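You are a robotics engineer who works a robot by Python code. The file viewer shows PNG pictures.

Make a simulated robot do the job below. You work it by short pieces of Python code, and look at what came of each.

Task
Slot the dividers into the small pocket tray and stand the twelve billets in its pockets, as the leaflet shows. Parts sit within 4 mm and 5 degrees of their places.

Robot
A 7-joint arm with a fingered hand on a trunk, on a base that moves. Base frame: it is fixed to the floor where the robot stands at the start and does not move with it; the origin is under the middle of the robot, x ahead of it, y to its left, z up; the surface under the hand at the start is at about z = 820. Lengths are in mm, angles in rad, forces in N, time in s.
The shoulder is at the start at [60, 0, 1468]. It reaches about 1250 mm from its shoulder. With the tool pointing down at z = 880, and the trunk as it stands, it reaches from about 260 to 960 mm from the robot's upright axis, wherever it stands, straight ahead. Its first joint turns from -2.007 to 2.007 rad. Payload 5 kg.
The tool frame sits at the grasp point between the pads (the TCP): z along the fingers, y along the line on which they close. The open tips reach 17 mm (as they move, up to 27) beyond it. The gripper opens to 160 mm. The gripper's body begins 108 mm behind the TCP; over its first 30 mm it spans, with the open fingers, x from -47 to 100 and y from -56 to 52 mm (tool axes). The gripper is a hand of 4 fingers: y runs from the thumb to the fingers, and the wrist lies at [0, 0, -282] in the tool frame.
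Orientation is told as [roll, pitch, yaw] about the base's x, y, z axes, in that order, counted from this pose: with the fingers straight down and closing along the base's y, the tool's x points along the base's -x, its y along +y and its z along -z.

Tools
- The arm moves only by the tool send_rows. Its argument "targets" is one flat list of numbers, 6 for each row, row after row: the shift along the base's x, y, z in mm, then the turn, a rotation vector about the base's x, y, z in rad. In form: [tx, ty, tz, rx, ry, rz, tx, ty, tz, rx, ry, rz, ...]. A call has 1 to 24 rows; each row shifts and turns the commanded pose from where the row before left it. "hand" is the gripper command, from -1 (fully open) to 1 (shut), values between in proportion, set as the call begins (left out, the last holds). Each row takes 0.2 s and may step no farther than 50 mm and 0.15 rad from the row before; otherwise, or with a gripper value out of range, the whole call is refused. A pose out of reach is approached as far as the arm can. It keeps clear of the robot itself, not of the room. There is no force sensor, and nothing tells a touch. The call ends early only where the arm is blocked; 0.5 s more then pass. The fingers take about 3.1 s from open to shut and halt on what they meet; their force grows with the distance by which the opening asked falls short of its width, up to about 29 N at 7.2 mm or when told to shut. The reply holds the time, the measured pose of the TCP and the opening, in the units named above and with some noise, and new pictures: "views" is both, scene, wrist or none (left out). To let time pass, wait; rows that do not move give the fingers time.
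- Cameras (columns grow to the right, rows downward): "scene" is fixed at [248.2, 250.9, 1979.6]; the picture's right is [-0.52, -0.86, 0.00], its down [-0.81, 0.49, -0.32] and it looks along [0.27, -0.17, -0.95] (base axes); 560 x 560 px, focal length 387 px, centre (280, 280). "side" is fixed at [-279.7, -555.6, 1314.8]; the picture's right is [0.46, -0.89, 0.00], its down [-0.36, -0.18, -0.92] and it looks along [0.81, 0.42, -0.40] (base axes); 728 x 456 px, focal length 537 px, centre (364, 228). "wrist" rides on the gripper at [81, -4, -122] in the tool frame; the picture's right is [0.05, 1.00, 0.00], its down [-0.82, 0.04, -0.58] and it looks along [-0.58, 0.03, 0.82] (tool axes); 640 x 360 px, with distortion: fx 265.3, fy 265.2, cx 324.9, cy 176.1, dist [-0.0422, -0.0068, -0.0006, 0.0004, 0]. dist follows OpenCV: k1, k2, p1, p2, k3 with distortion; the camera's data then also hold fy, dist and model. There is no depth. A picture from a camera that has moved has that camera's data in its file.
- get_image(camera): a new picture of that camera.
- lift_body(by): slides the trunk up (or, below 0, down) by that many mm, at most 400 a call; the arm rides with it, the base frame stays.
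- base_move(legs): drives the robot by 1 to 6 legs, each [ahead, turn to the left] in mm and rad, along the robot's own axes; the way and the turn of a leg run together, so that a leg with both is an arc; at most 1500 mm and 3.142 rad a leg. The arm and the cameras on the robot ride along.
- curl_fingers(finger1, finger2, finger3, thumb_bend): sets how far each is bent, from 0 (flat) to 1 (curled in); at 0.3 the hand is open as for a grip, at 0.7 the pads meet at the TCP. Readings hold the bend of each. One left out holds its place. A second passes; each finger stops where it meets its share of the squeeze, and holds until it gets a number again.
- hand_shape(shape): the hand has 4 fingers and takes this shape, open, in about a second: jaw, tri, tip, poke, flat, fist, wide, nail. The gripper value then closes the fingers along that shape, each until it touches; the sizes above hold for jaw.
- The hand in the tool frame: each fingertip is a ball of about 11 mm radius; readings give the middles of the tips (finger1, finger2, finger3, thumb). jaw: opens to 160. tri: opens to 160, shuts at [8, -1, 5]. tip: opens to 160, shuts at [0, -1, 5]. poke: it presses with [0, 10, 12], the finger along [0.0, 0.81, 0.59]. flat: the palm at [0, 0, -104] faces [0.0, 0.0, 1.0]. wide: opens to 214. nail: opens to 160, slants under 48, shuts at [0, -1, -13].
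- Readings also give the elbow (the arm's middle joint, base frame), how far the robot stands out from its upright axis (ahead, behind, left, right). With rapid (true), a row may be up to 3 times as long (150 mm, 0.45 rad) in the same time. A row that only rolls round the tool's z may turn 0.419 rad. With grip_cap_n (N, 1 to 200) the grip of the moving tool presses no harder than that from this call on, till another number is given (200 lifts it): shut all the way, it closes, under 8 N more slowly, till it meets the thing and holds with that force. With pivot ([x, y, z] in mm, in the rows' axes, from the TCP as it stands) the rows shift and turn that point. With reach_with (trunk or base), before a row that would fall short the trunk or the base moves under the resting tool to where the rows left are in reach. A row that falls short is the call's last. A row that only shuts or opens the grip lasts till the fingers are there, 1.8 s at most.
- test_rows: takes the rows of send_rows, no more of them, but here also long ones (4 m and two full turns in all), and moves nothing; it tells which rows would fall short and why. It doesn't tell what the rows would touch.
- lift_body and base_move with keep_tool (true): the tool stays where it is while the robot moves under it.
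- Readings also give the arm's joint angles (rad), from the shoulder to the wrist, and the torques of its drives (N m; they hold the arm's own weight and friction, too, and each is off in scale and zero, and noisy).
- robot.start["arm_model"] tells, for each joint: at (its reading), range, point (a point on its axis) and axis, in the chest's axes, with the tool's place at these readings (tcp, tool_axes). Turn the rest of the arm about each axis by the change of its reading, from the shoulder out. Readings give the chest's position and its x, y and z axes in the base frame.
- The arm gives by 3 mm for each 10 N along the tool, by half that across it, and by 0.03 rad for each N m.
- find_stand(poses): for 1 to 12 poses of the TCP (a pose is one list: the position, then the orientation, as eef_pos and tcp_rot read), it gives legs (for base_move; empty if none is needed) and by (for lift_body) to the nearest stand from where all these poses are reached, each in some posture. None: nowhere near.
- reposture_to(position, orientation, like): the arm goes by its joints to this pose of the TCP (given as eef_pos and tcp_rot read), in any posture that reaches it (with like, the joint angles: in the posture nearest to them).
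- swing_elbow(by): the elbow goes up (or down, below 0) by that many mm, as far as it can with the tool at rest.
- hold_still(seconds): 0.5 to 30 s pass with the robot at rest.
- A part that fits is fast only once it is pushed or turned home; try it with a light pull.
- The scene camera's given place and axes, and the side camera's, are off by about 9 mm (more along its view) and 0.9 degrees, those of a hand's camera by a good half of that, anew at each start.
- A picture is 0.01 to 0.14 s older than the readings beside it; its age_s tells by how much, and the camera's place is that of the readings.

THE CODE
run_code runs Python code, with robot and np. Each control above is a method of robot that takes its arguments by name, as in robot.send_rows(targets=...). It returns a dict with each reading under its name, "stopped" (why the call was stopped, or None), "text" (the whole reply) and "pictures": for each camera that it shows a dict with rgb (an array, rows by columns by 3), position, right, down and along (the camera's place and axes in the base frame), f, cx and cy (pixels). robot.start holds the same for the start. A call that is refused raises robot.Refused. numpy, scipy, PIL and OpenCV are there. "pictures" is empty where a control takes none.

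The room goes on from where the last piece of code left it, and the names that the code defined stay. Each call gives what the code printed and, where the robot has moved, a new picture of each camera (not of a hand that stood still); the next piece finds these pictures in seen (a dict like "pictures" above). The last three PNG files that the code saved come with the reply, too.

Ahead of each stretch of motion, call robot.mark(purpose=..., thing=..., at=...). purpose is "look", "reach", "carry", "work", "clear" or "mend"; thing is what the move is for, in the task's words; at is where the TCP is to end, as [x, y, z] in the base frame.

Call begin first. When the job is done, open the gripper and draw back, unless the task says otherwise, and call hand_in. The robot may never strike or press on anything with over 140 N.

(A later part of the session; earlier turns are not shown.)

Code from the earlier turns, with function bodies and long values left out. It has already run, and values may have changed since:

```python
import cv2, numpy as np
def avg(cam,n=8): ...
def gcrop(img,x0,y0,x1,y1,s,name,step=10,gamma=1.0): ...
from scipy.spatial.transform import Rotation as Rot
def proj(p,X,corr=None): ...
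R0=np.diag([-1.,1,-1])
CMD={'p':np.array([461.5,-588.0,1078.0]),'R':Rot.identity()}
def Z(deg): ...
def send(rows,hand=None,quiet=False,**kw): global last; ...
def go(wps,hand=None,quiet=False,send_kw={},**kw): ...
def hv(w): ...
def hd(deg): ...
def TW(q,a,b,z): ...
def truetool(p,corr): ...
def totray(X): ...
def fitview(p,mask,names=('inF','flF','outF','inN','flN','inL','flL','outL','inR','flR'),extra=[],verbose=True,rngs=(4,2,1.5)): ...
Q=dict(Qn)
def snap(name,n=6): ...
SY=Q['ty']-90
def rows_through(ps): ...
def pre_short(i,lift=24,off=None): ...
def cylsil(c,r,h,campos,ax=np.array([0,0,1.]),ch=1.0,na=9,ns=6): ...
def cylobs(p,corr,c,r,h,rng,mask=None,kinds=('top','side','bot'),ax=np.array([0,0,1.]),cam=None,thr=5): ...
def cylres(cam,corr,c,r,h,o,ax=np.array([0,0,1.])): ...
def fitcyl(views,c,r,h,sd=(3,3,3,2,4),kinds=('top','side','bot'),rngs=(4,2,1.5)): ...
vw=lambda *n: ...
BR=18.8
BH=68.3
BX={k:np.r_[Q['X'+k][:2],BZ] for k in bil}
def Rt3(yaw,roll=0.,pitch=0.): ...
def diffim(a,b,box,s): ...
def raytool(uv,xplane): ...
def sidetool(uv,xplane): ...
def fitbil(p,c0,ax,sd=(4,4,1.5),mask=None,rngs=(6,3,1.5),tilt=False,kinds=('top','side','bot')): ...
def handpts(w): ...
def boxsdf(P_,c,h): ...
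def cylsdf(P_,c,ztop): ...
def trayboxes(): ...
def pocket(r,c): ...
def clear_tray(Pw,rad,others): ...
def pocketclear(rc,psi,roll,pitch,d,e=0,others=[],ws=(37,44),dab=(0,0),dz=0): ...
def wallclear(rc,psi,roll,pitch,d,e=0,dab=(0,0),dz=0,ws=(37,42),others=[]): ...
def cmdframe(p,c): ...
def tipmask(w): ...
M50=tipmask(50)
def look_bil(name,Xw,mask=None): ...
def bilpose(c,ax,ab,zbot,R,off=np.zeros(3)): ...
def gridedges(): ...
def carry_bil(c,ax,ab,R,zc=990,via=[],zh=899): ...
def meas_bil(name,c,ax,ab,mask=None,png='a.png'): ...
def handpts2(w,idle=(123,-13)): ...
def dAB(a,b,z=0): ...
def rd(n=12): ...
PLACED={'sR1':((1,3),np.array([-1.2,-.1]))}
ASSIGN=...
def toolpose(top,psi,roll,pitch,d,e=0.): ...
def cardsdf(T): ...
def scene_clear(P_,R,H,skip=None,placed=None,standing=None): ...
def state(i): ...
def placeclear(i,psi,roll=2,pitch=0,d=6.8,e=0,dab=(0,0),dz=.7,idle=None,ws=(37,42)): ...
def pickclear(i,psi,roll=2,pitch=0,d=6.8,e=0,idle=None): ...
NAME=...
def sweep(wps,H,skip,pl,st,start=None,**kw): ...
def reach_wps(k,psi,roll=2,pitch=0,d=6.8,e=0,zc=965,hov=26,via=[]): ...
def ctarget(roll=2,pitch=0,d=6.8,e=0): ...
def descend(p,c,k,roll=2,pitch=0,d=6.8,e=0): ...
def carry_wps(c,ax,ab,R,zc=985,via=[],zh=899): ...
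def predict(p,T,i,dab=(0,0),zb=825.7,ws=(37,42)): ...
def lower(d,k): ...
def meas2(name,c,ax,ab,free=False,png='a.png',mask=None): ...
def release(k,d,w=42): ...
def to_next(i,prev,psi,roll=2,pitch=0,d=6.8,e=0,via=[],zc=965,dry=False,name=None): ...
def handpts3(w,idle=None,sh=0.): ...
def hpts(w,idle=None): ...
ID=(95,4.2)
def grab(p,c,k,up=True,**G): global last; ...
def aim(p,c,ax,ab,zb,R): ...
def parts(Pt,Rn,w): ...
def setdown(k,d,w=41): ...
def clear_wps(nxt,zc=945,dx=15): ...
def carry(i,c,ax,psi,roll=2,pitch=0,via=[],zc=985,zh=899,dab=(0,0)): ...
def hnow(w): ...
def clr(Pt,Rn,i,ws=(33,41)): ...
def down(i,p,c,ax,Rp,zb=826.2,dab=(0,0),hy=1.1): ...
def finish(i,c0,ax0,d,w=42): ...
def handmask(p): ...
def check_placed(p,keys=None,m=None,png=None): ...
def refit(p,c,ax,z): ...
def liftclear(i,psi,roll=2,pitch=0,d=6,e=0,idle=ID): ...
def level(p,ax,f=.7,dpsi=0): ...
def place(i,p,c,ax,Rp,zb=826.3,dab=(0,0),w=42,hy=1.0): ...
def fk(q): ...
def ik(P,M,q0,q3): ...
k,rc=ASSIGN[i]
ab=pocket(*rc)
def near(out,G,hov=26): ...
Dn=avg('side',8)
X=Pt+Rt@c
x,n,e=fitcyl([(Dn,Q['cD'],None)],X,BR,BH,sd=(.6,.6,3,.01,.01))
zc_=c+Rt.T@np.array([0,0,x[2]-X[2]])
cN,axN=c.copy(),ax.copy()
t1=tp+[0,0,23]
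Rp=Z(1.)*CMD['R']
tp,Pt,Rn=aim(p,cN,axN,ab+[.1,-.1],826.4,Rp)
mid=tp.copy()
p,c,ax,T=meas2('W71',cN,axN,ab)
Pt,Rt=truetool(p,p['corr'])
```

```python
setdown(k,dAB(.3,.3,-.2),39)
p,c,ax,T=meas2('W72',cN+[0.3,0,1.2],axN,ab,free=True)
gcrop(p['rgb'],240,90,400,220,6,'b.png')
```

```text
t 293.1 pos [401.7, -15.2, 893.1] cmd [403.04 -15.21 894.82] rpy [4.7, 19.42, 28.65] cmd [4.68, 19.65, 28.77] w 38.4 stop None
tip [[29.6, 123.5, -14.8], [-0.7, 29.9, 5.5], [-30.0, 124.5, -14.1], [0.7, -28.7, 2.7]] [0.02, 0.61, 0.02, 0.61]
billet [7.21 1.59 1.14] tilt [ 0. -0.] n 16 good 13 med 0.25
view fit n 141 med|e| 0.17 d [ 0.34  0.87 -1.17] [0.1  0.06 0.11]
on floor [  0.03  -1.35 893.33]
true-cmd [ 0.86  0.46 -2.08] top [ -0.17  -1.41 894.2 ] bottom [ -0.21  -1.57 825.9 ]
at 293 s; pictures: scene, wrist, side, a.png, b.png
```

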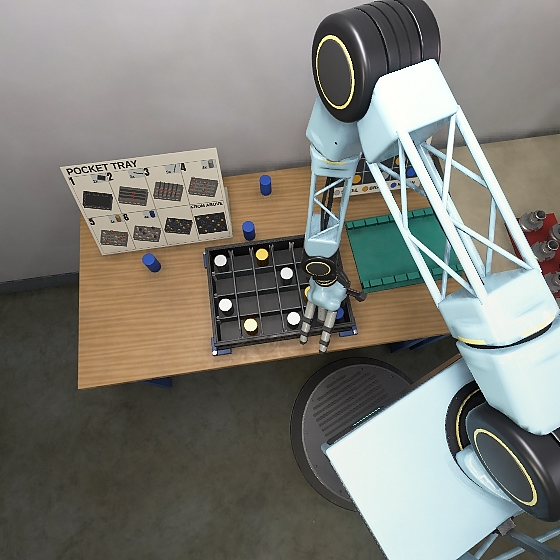

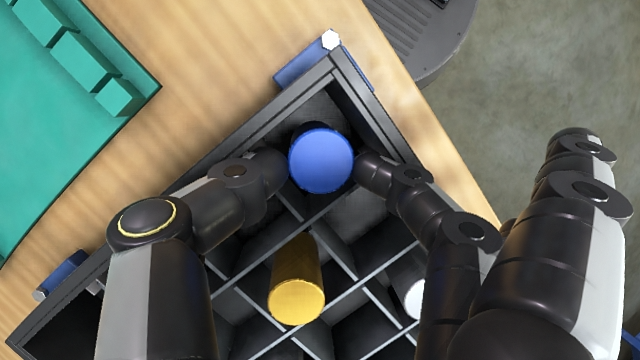

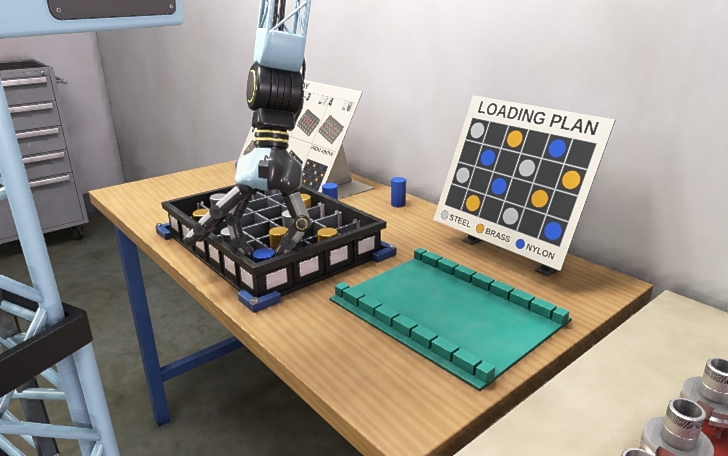

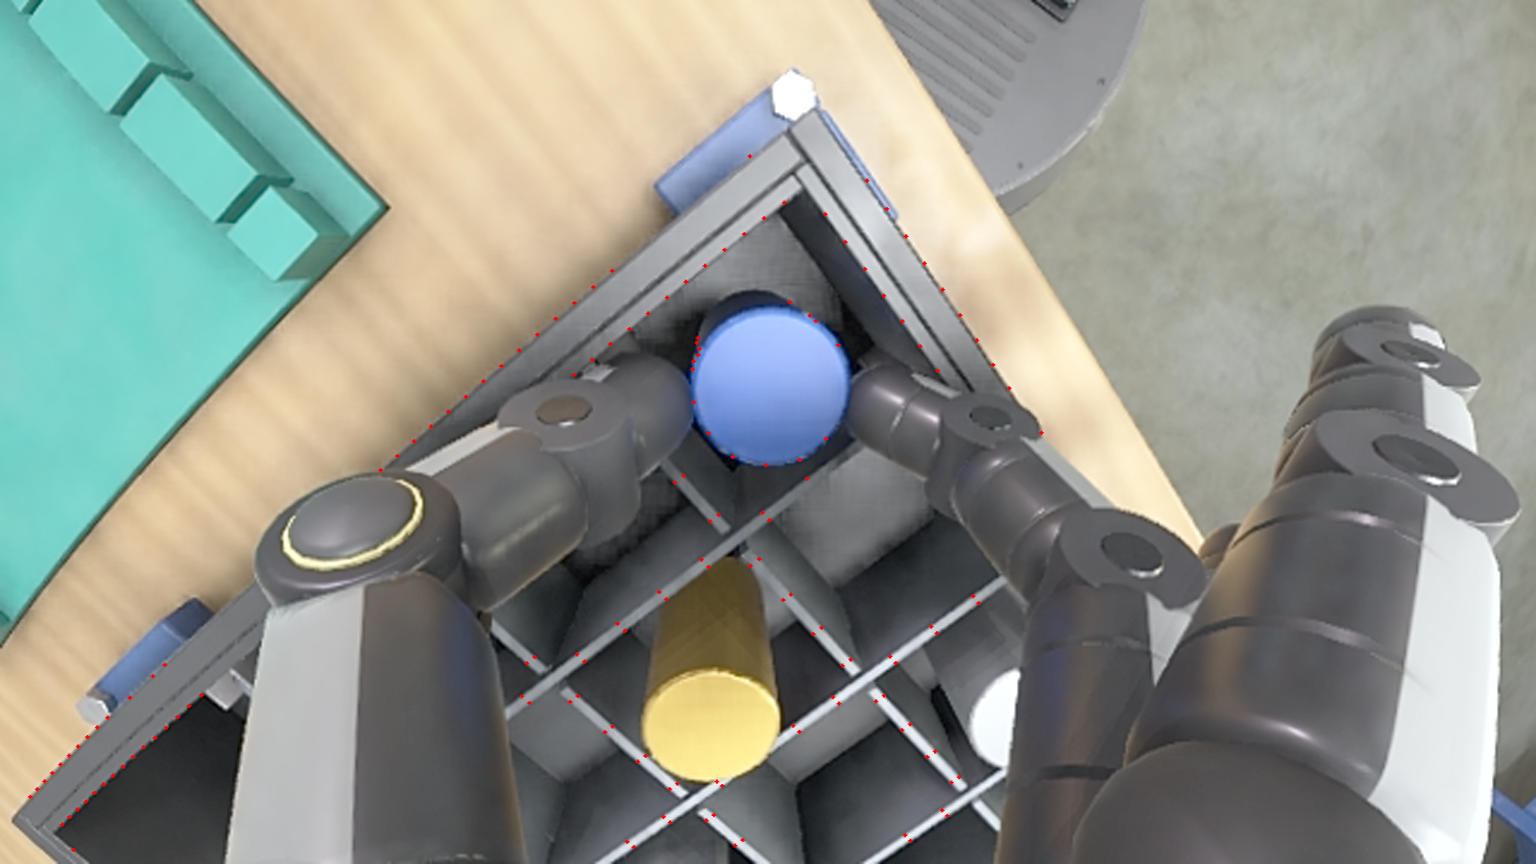

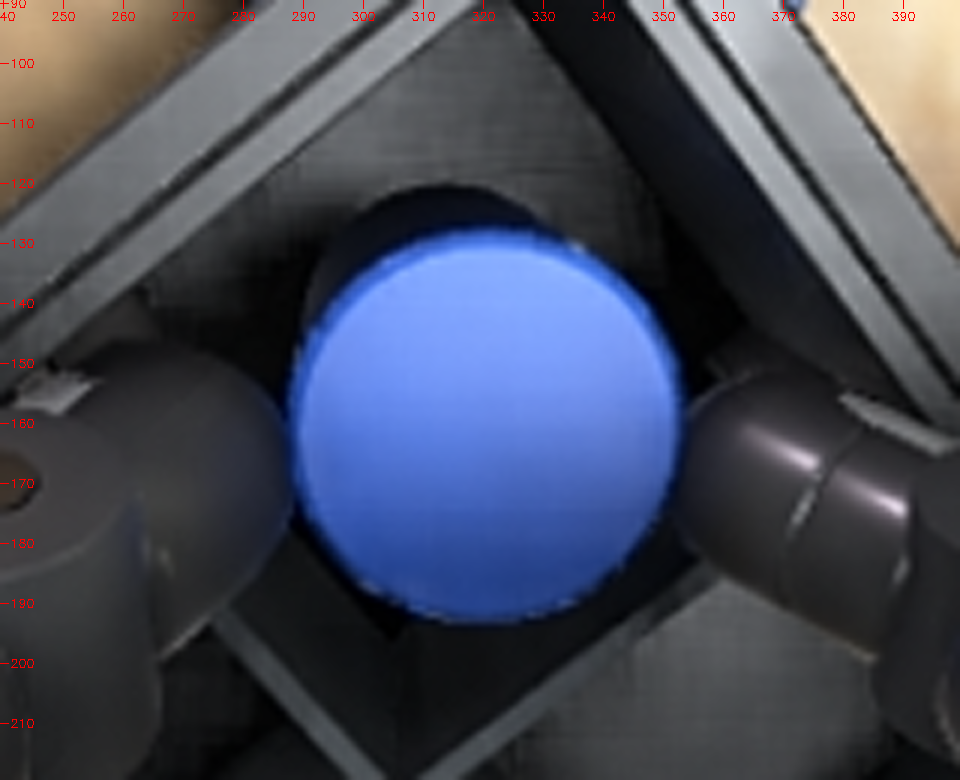

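```python
PLACED[k]=(rc,np.array([0,-1.4]))
i=8;k,rc=ASSIGN[i]; ab=pocket(*rc)
print([(psi,)+tuple(int(v) for v in liftclear(i,psi)) for psi in range(0,100,10)])
for psi in(0,3,5,8,10,15,20,25): print(psi,placeclear(i,psi,2,0,6,0,ws=(33,42)).round(1),placeclear(i,psi,2,0,6,0,ws=(33,42),idle=(113,-5)).round(1),placeclear(i,psi,2,0,6,0,ws=(33,42),idle=ID).round(1))
```

```text
[(0, 159, 179, 99, 2), (10, 151, 165, 82, 2), (20, 132, 147, 64, 12), (30, 115, 129, 45, 0), (40, 101, 115, 29, 4), (50, 89, 104, 23, 15), (60, 81, 97, 27, 15), (70, 77, 92, 27, 10), (80, 77, 92, 23, 7), (90, 80, 95, 30, 6)]
0 [  4.3  -0.2   9.4 125.8] [ -3.1  -0.2   5.6 125.8] [ -6.4  -0.2   9.4 125.8]
3 [  7.2  -0.2   6.6 129.3] [  1.3  -0.2   0.9 129.3] [ -1.6  -0.2   6.6 129.3]
5 [ 10.   -0.2   6.  131.9] [  4.8  -0.2  -1.3 131.9] [  1.7  -0.2   6.  131.9]
8 [ 15.1  -0.2   6.  136. ] [ 10.4  -0.2  -2.2 136. ] [  6.6  -0.2   2.5 136. ]
10 [ 13.9  -0.2   6.  138.9] [ 13.9  -0.2  -2.2 138.9] [  9.9  -0.2   0.4 138.9]
15 [ 10.1  -0.2   6.  146.8] [ 10.1  -0.2  -2.2 146.8] [ 10.1  -0.2  -4.1 146.8]
20 [  6.6  -0.2   6.  155.3] [  6.6  -0.2  -2.2 154.5] [  6.6  -0.2 -11.7 155.3]
25 [  3.9  -0.3   6.8 155.2] [  3.9  -0.3  -1.3 155.2] [  3.9  -0.3 -12.  155.2]
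at 293 s; pictures: none, as the robot has not moved
```

```python
G=dict(roll=2,pitch=-6,d=6,e=0)
print([(psi,)+tuple(int(v) for v in liftclear(i,psi,2,-6)) for psi in range(40,80,5)])
for psi in(0,2,4,6): print(psi,placeclear(i,psi,2,-6,6,0,ws=(33,42)).round(1),placeclear(i,psi,2,-6,6,0,ws=(33,42),idle=(113,-5)).round(1))
pl,st=state(i); h,l=hd(SY+51)
p1=CMD['p']+h*2.6+[0,0,3.5]; p2=CMD['p']+h*5+[0,0,16]; up=p2.copy(); up[2]=945
w1=[(p1,CMD['R'],2),(p2,CMD['R'],6),(up-[0,0,8],CMD['R'],12),(up+dAB(4,14),CMD['R'])]
via=[(TW(Q,-30,200,958),Rt3(SY+55,2,-4),90)]
w2,Ph=reach_wps(k,57,via=via,zc=955,**G); s=sweep(w2,hpts(50),None,pl,st,start=dict(p=w1[-1][0],R=w1[-1][1])); print(s)
t=robot.test_rows(targets=[float(v) for v in rows_through([w[:2] for w in w1+w2]).ravel()])['text']
if min(s[0])>12 and 'every row is in reach' in t:
    robot.mark(purpose='clear',thing=NAME['nB3'],at=w1[-1][0].round(1).tolist())
    go(w1,acc=4,vmax=20,hand=hv(42.5)); q=snap('W73',5); m=handmask(q); m[80:207,283:357]=M50[80:207,283:357]
    fitview(q,m,names=('inF','inL','inN','inR','outF','outL','outN','outR'),extra=gridedges(),rngs=(3,2,1.5)); check_placed(q,m=m,png='b.png')
    X=TW(Q,*pocket(3,5),893.3); u=proj(q,[X],q['corr'])[0]; print(u)
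    robot.mark(purpose='reach',thing=NAME[k],at=Ph.round(1).tolist())
    r=go(w2,hand=hv(50)); print(r['fingertips'],r['bend'])
    p,c,n,err=look_bil('H'+k,BX[k]); print(n,err)
    if near((p,c),G): p,c,ax=grab(p,c,k,**G)
```

```text
[(40, 99, 112, 27, 6), (45, 93, 107, 22, 11), (50, 88, 103, 21, 17), (55, 83, 100, 22, 22), (60, 80, 95, 27, 18), (65, 78, 92, 33, 15), (70, 76, 90, 28, 12), (75, 76, 90, 25, 10)]
0 [  7.9  -0.7   8.3 128.6] [  0.3  -0.7   5.3 128.6]
2 [  9.9  -0.7   9.5 131. ] [  2.8  -0.7   3.7 131. ]
4 [ 12.4  -0.6   9.  133.6] [  5.9  -0.6   1.8 133.6]
6 [ 15.5  -0.6   9.  136.3] [  9.4  -0.6   0.9 136.3]
(array([32.52, 48.31, 15.  , 21.09]), 15)
t 295.0 pos [422.6, -13.7, 942.4] cmd [421.91 -14.53 945.  ] rpy [4.7, 19.42, 28.65] cmd [4.68, 19.65, 28.77] w 42.6 stop None
view fit n 233 med|e| 0.14 d [-1.02  2.07 -0.22] [ 0.2  -0.02  0.02]
sR1 (1, 3) was [-1.2 -0.1] now [-1.1 -0.2] n 18 med 0.22
bB (2, 4) was [1.4 0.5] now [1.  1.1] n 15 med 0.24
nB3 (3, 5) was [ 0.  -1.4] now [ 1.1 -1.3] n 20 med 0.24
[326.21 125.9 ]
t 298.5 pos [881.0, -61.4, 911.7] cmd [882.62 -64.55 914.15] rpy [2.01, -6.13, 34.21] cmd [2.0, -6.0, 34.37] w 49.4 stop None
[[30.5, 124.8, -15.5], [-0.5, 35.2, 5.8], [-30.4, 124.7, -14.8], [0.0, -37.4, 3.7]] [0.01, 0.58, 0.02, 0.58]
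model [ 2.55 -2.24 24.38]
billet [ 4.44 -2.67 22.14] tilt [0. 0.] n 30 good 29 med 0.1
29 2.9654124289408026
t 299.7 pos [881.8, -67.4, 890.4] cmd [881.97 -68.23 890.53] rpy [1.95, -6.13, 34.15] cmd [2.0, -6.0, 34.37] w 49.4 stop None
billet [-1.33  2.45  0.37] tilt [ 0. -0.] n 30 good 30 med 0.19
target [-0.63  0.81 -0.96]
trim [-0.26  1.86 -1.19]
t 301.8 pos [881.3, -66.6, 886.9] cmd [881.71 -66.37 889.34] rpy [1.95, -6.13, 34.15] cmd [2.0, -6.0, 34.37] w 33.3 stop None
[0.02, 0.62, 0.02, 0.62] [[30.4, 124.1, -14.5], [-0.4, 26.3, 5.8], [-30.7, 124.3, -14.6], [0.5, -27.8, 4.0]]
billet [-1.68  0.68 -1.75] tilt [-0.14  0.59] n 27 good 27 med 0.12
at 303 s; pictures: scene, wrist, side, b.png, a.png
```

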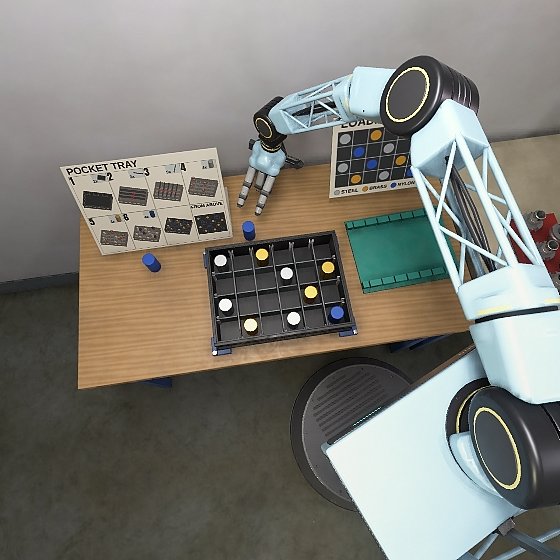

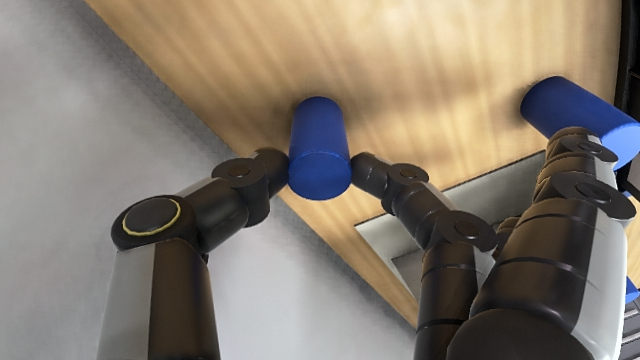

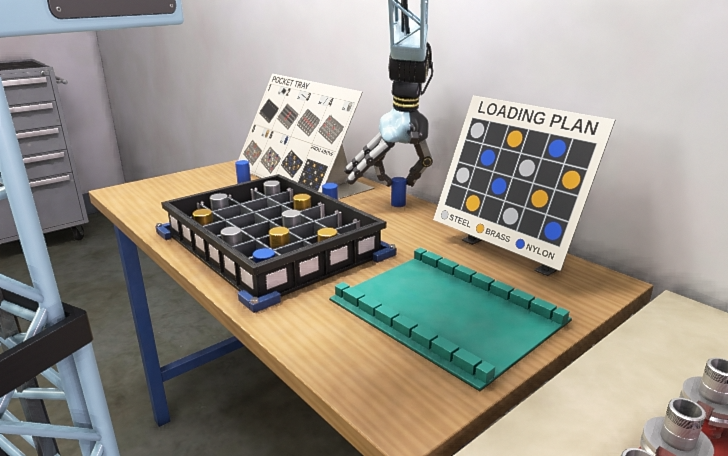

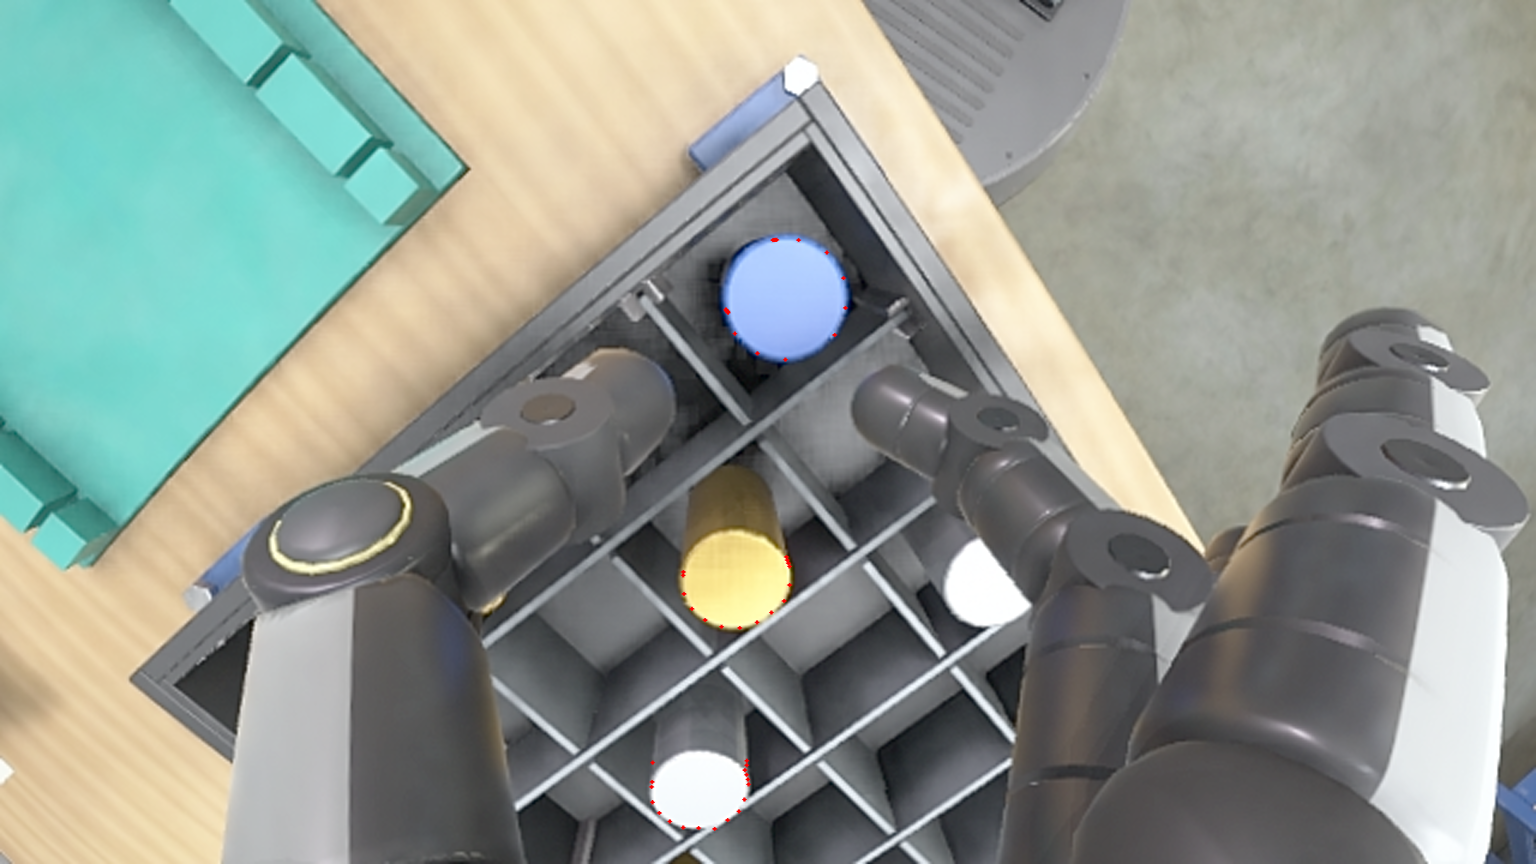

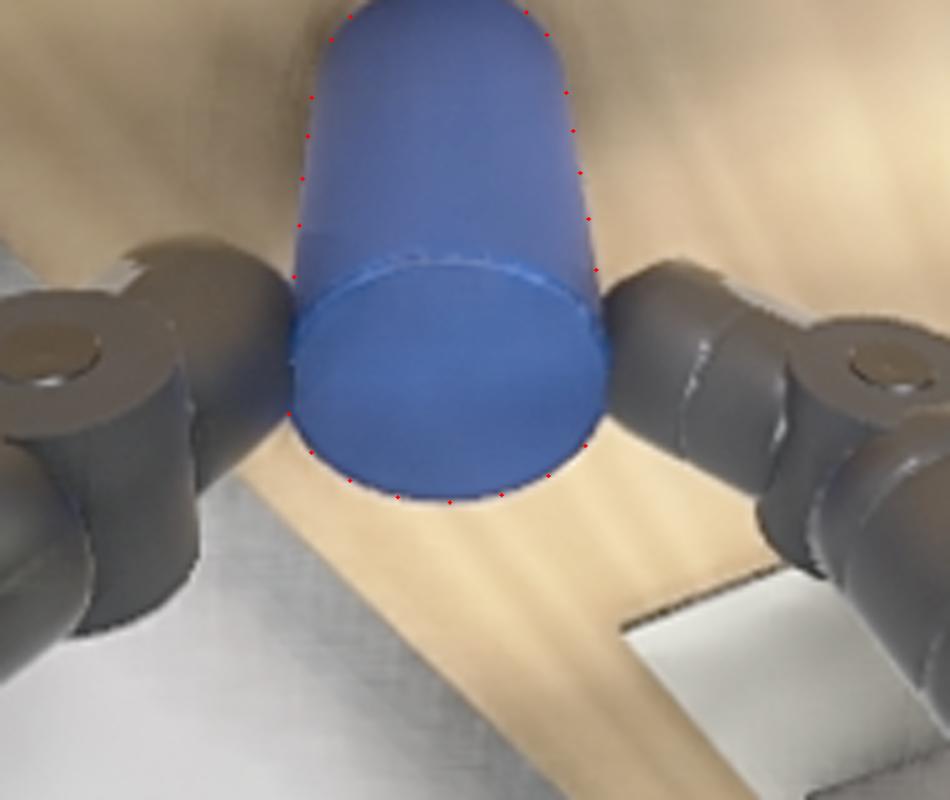

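```python
PLACED['nB3']=((3,5),np.array([1.1,-1.3])); cg=c.copy()
p,c,ax,T=carry(i,c,ax,3,2,-6,via=[(TW(Q,-45,255,985),Rt3(SY+48,2,-6),50)])
check_placed(p)
```

```text
(array([59.97, 72.92, 27.31, 25.51]), 14)
t 306.3 pos [608.3, -40.7, 965.4] cmd [610.45 -40.18 966.85] rpy [2.06, -5.96, -19.65] cmd [2.0, -6.0, -19.63] w 140.2 stop None
fingers [[30.4, 124.1, -14.5], [-0.4, 26.3, 5.8], [-30.7, 124.3, -14.6], [0.5, -27.8, 4.0]] [0.02, 0.62, 0.01, 0.62]
billet [-1.39  0.67 -2.12] tilt [-0.13 -0.17] n 24 good 24 med 0.17
view fit n 205 med|e| 0.16 d [2.17 1.25 0.75] [ 0.18 -0.25  0.03]
true-cmd [ 0.42 -0.21 -2.  ] top [ -1.58   0.14 967.12] bottom [ -1.37  -0.63 898.83]
sR1 (1, 3) was [-1.2 -0.1] now [-0.3 -0.9] n 14 med 0.7
bL1 (0, 2) was [1.2 1. ] now [0.8 1.4] n 10 med 0.38
at 306 s; pictures: scene, wrist, side, a.png
```

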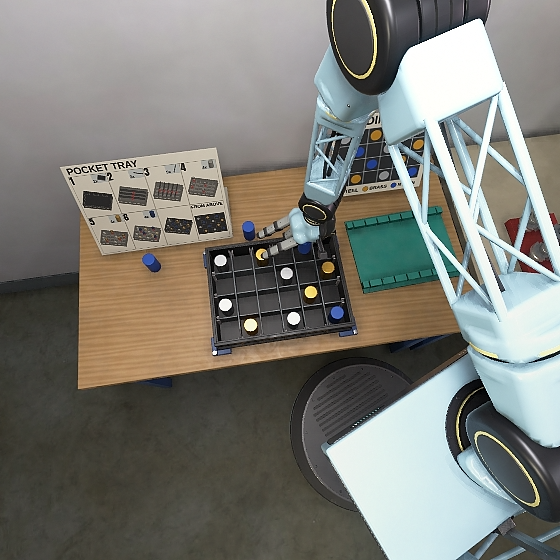

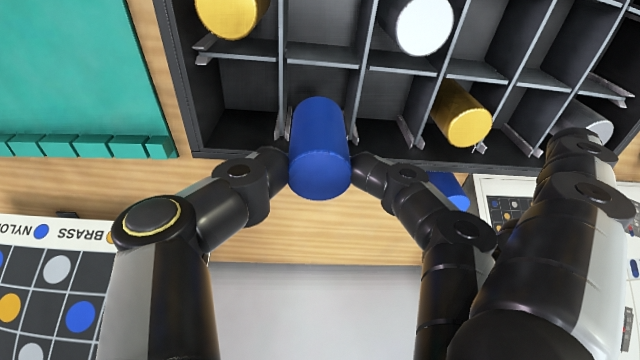

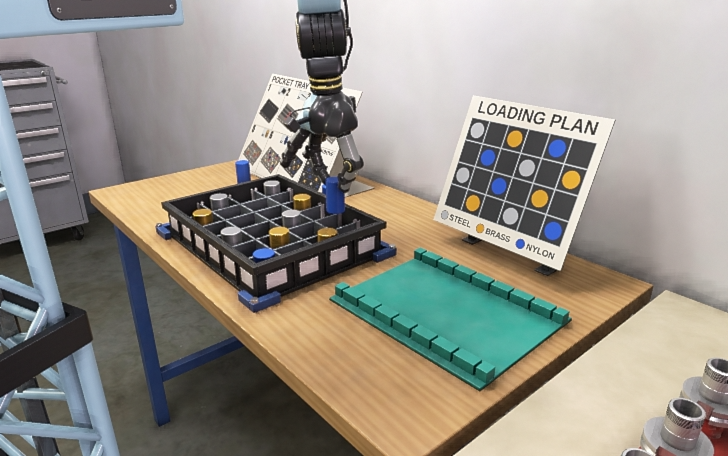

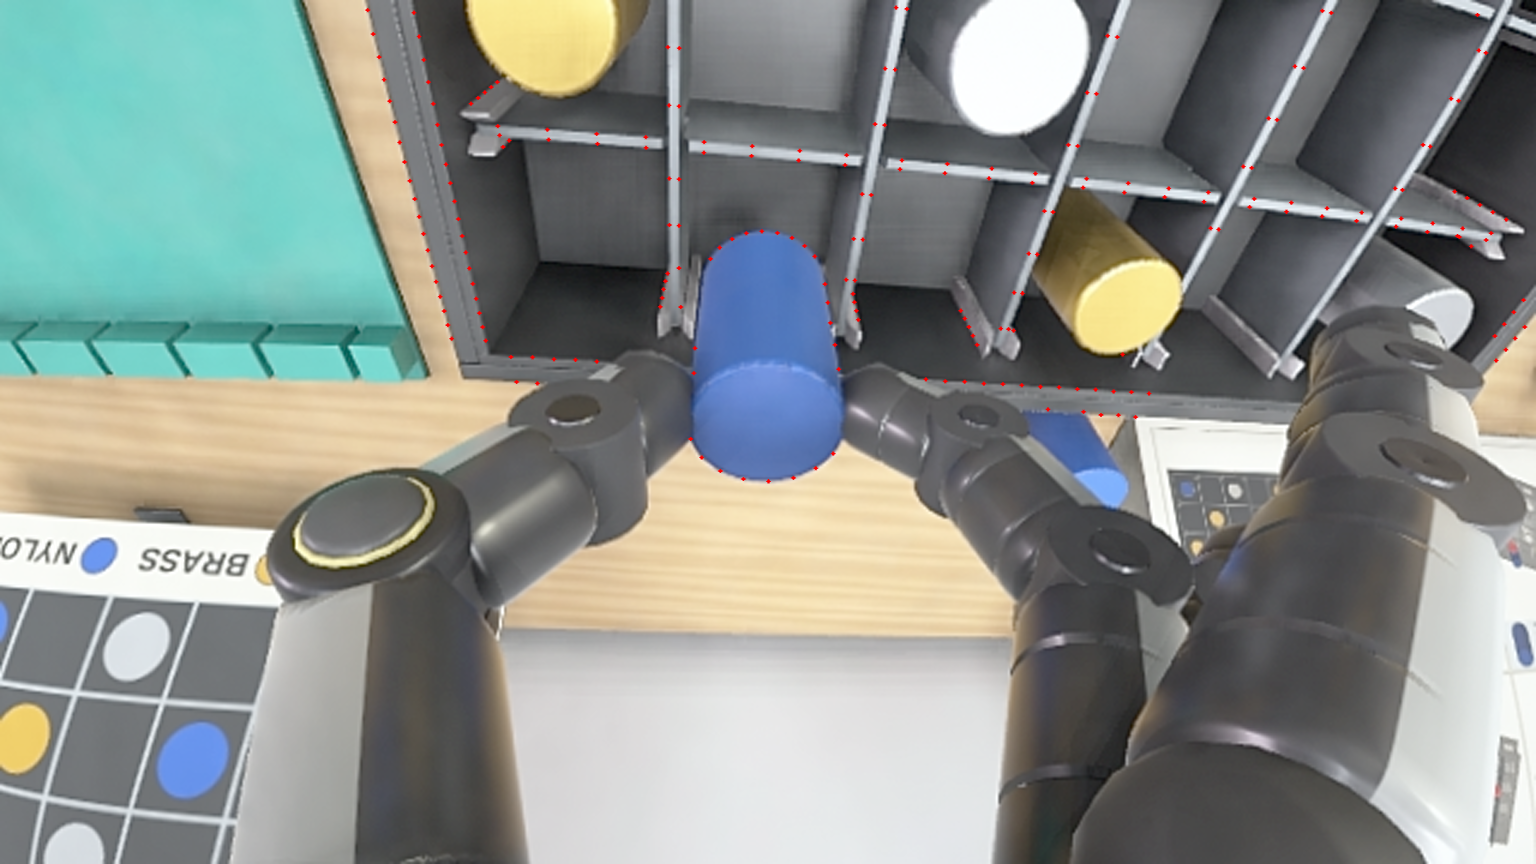

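```python
ok=place(i,p,c,ax,level(p,ax),zb=827.5,dab=(0,.4),hy=.4,w=43); print(ok)
```

```text
clear [[11.1, -0.0, 9.4, 131.7], [11.1, 1.6, 9.4, 131.7]]
t 307.9 pos [610.2, -38.9, 894.9] cmd [611.45 -38.94 895.13] rpy [1.83, -6.47, -19.65] cmd [1.85, -6.44, -19.61] w 140.3 stop None
billet [-1.54  0.78 -2.27] tilt [0. 0.] n 17 good 16 med 0.23
view fit n 126 med|e| 0.18 d [1.62 1.71 0.98] [ 0.17 -0.42 -0.08]
true-cmd [ 0.22  0.43 -1.3 ] top [  0.59   0.26 896.27] bottom [  0.34   0.02 827.97]
clear now [[11.0, 0.4, 9.1, 131.4], [11.0, 2.1, 9.1, 131.4]]
off [ 0.43 -0.3 ] dz -1.0719122773232357
t 308.6 pos [610.6, -37.7, 894.5] cmd [611.45 -38.94 894.05] rpy [1.6, -6.36, -19.65] cmd [1.85, -6.44, -19.61] w 37.3 stop None
tip [[30.4, 124.1, -14.5], [0.1, 29.9, 6.5], [-29.9, 122.2, -12.1], [0.1, -28.7, 2.8]] [0.02, 0.6, 0.03, 0.61]
billet [-0.89  0.96 -2.18] tilt [ 0. -0.] n 16 good 15 med 0.19
view fit n 130 med|e| 0.17 d [2.18 0.76 0.28] [ 0.18 -0.5  -0.09]
on floor [  2.34   2.   893.33]
true-cmd [ 0.85  1.66 -0.41] top [  2.13  -0.27 895.93] bottom [  1.59  -0.44 827.63]
False
at 309 s; pictures: scene, wrist, side, a.png, b.png
```

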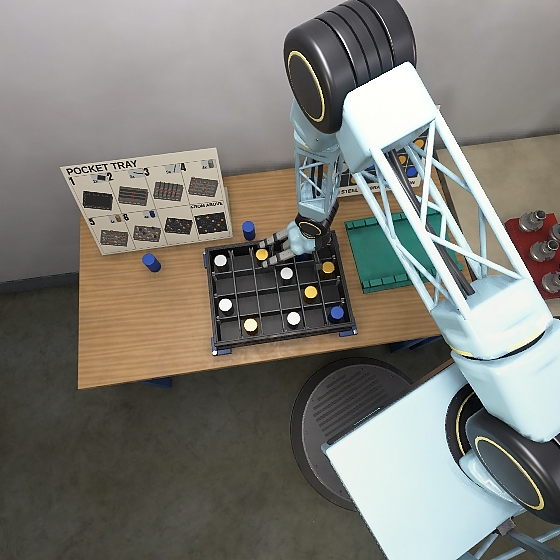

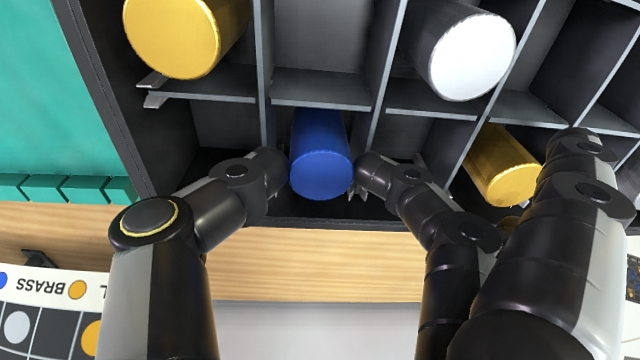

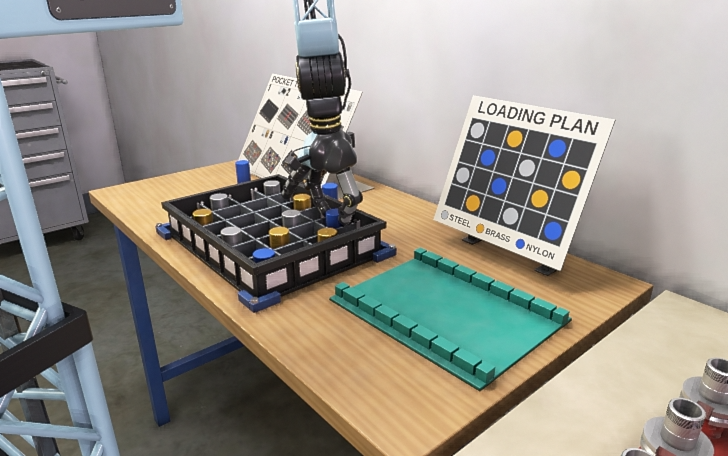

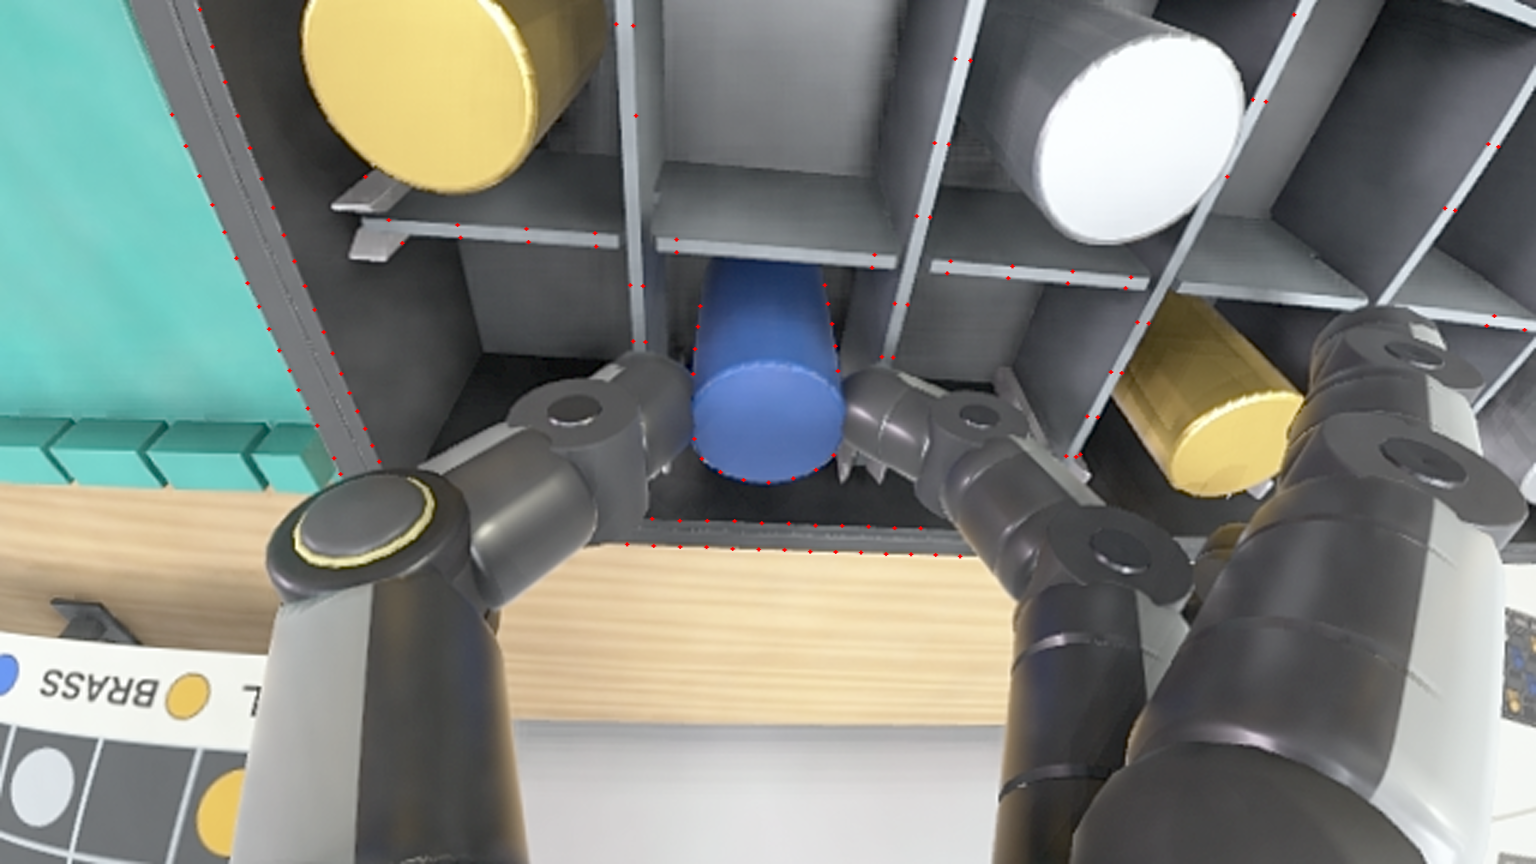

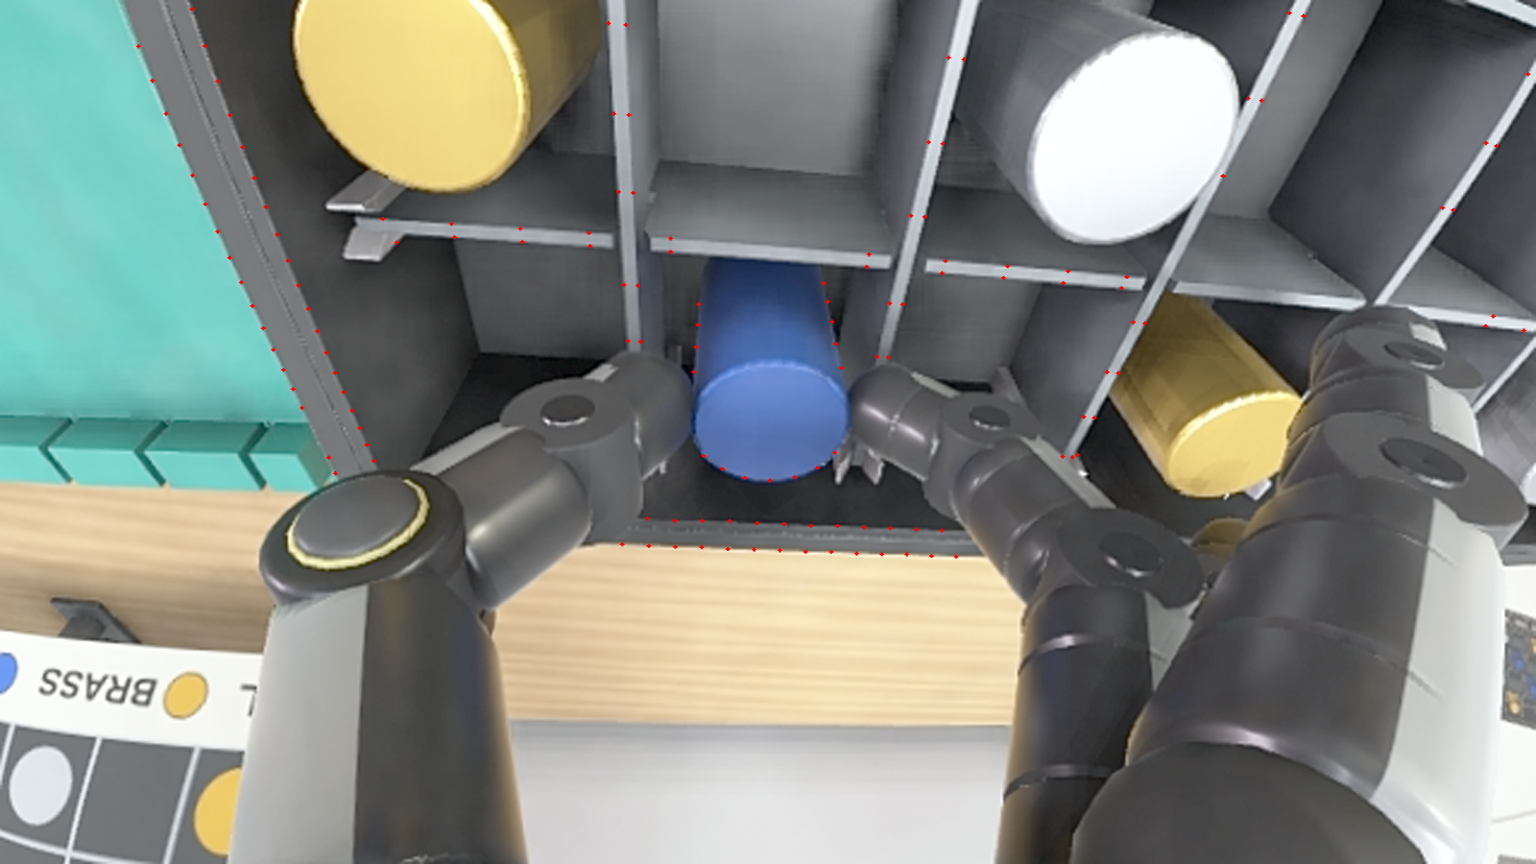

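```python
c0_,ax0_=c.copy(),ax.copy()
last=robot.hold_still(seconds=.5); print(last['grip_width'],last['fingertips'],last['eef_pos'],last['tcp_rot'])
p,c,ax,T=meas2('W74',c0_+[0,0,1],ax0_,ab,free=True)
```

```text
45.6 [[30.4, 124.1, -14.5], [0.6, 30.6, 4.7], [-29.9, 122.2, -12.1], [0.2, -33.0, 3.1]] [611.1, -38.0, 891.7] [0.032, -0.111, -0.344]
billet [-1.02  2.15 -1.35] tilt [0. 0.] n 18 good 17 med 0.12
view fit n 130 med|e| 0.16 d [1.67 1.92 0.77] [ 0.27 -0.48  0.02]
on floor [  3.09   0.48 893.33]
true-cmd [ 0.64  1.39 -1.45] top [  3.02  -0.2  894.11] bottom [  2.57  -0.49 825.82]
at 309 s; pictures: scene, wrist, side, a.png
```

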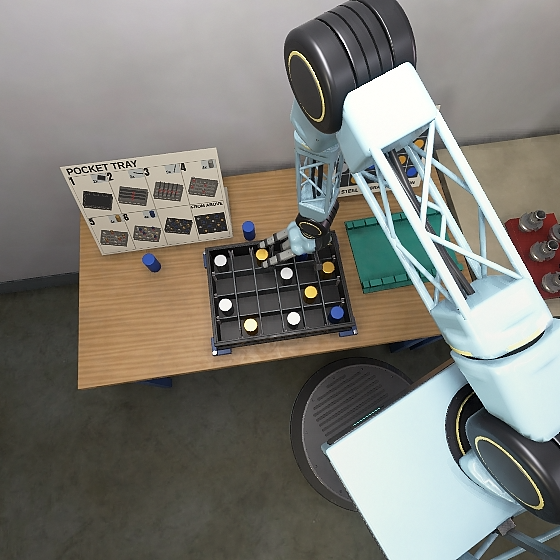

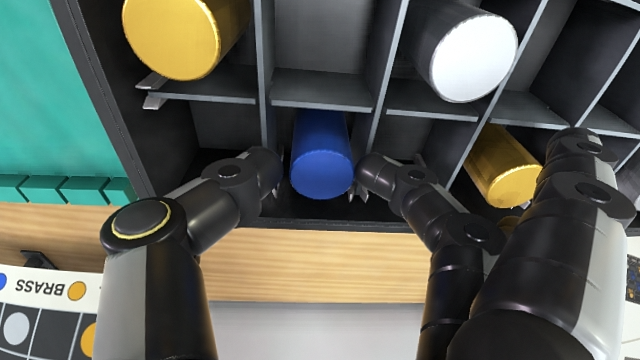

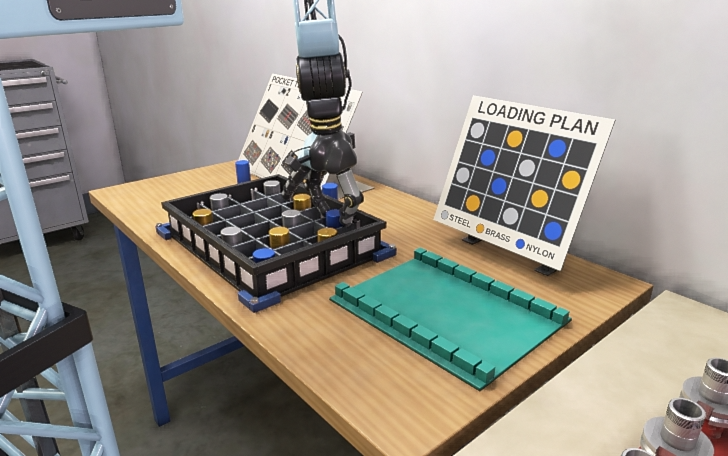

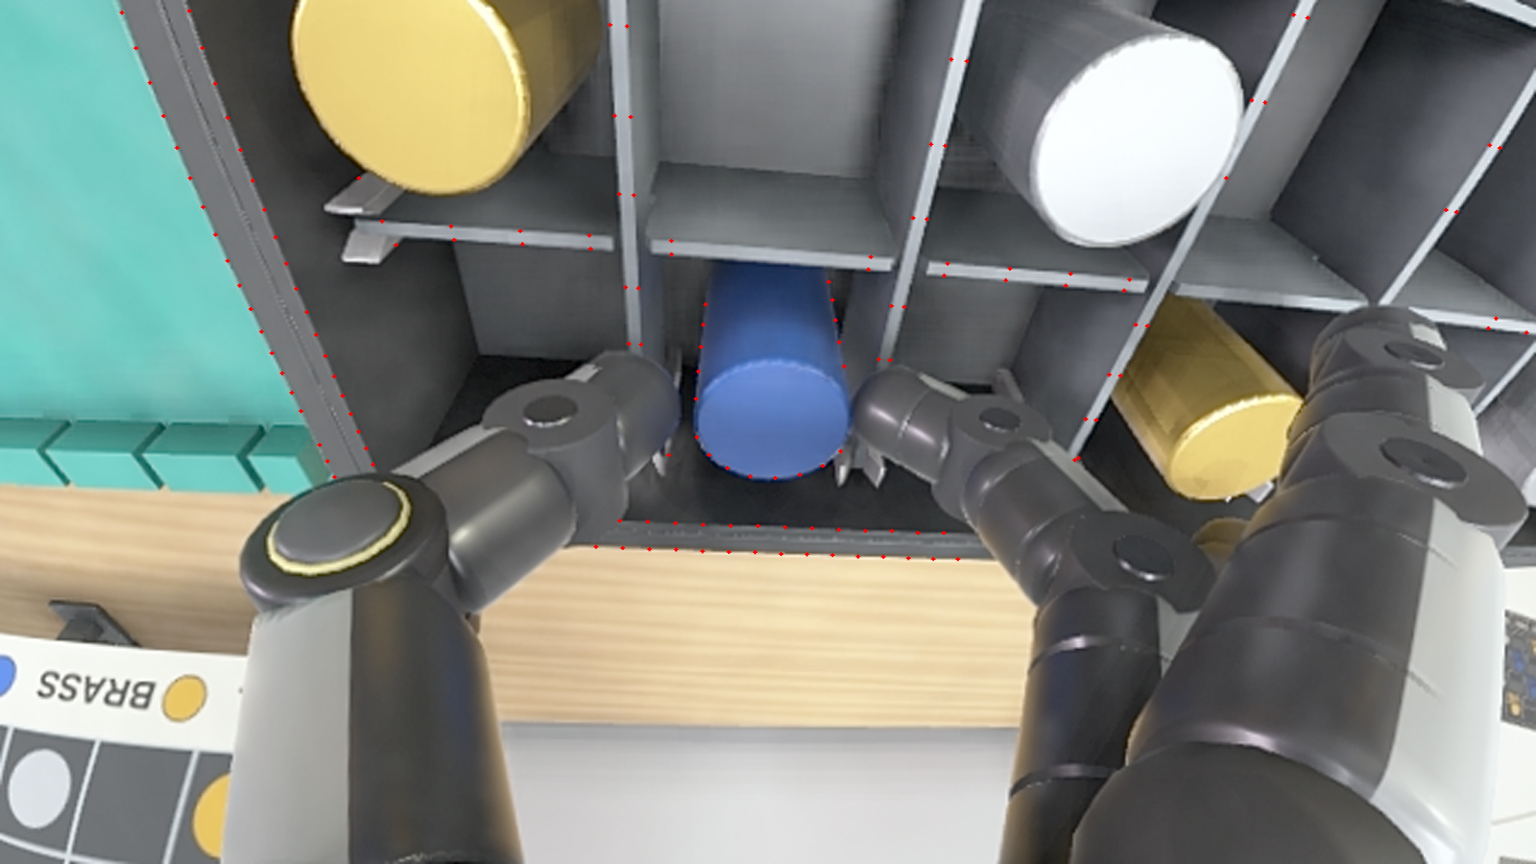

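```python
Pt,Rt=truetool(p,p['corr']); pl,st=state(i)
for id_ in(None,(113,-5),(104,0),ID): print(id_,scene_clear(Pt+dAB(-2.5,0,3.0),Rot.from_matrix(Rt@R0),hpts(33,id_),k,pl,st).round(1))
robot.mark(purpose='mend',thing=NAME[k],at=(CMD['p']+dAB(-1.5,0,2.5)).round(1).tolist())
send([np.r_[dAB(1.4,0,2.4),0,0,0]])
p,c,ax,T=meas2('W75',c+[0,-1,2.4],ax,ab,free=True)
```

```text
None [ 12.2   2.4  10.6 133.2]
(113, -5) [  5.3   2.4   4.2 133.2]
(104, 0) [  1.4   2.4   4.5 133.2]
(95, 4.2) [ -0.8   2.4   9.7 133.2]
t 309.8 pos [612.3, -36.1, 894.3] cmd [611.99 -37.65 896.45] rpy [1.89, -6.36, -19.71] cmd [1.85, -6.44, -19.61] w 42.8 stop None
billet [-0.56  0.51  0.49] tilt [-0.  0.] n 18 good 17 med 0.11
view fit n 130 med|e| 0.18 d [2.42 2.56 0.12] [ 0.25 -0.49 -0.11]
on floor [  3.2    0.55 893.33]
true-cmd [ 1.27  1.5  -2.25] top [  3.16   0.16 893.79] bottom [  2.6   -0.09 825.5 ]
at 310 s; pictures: scene, wrist, side, a.png
```

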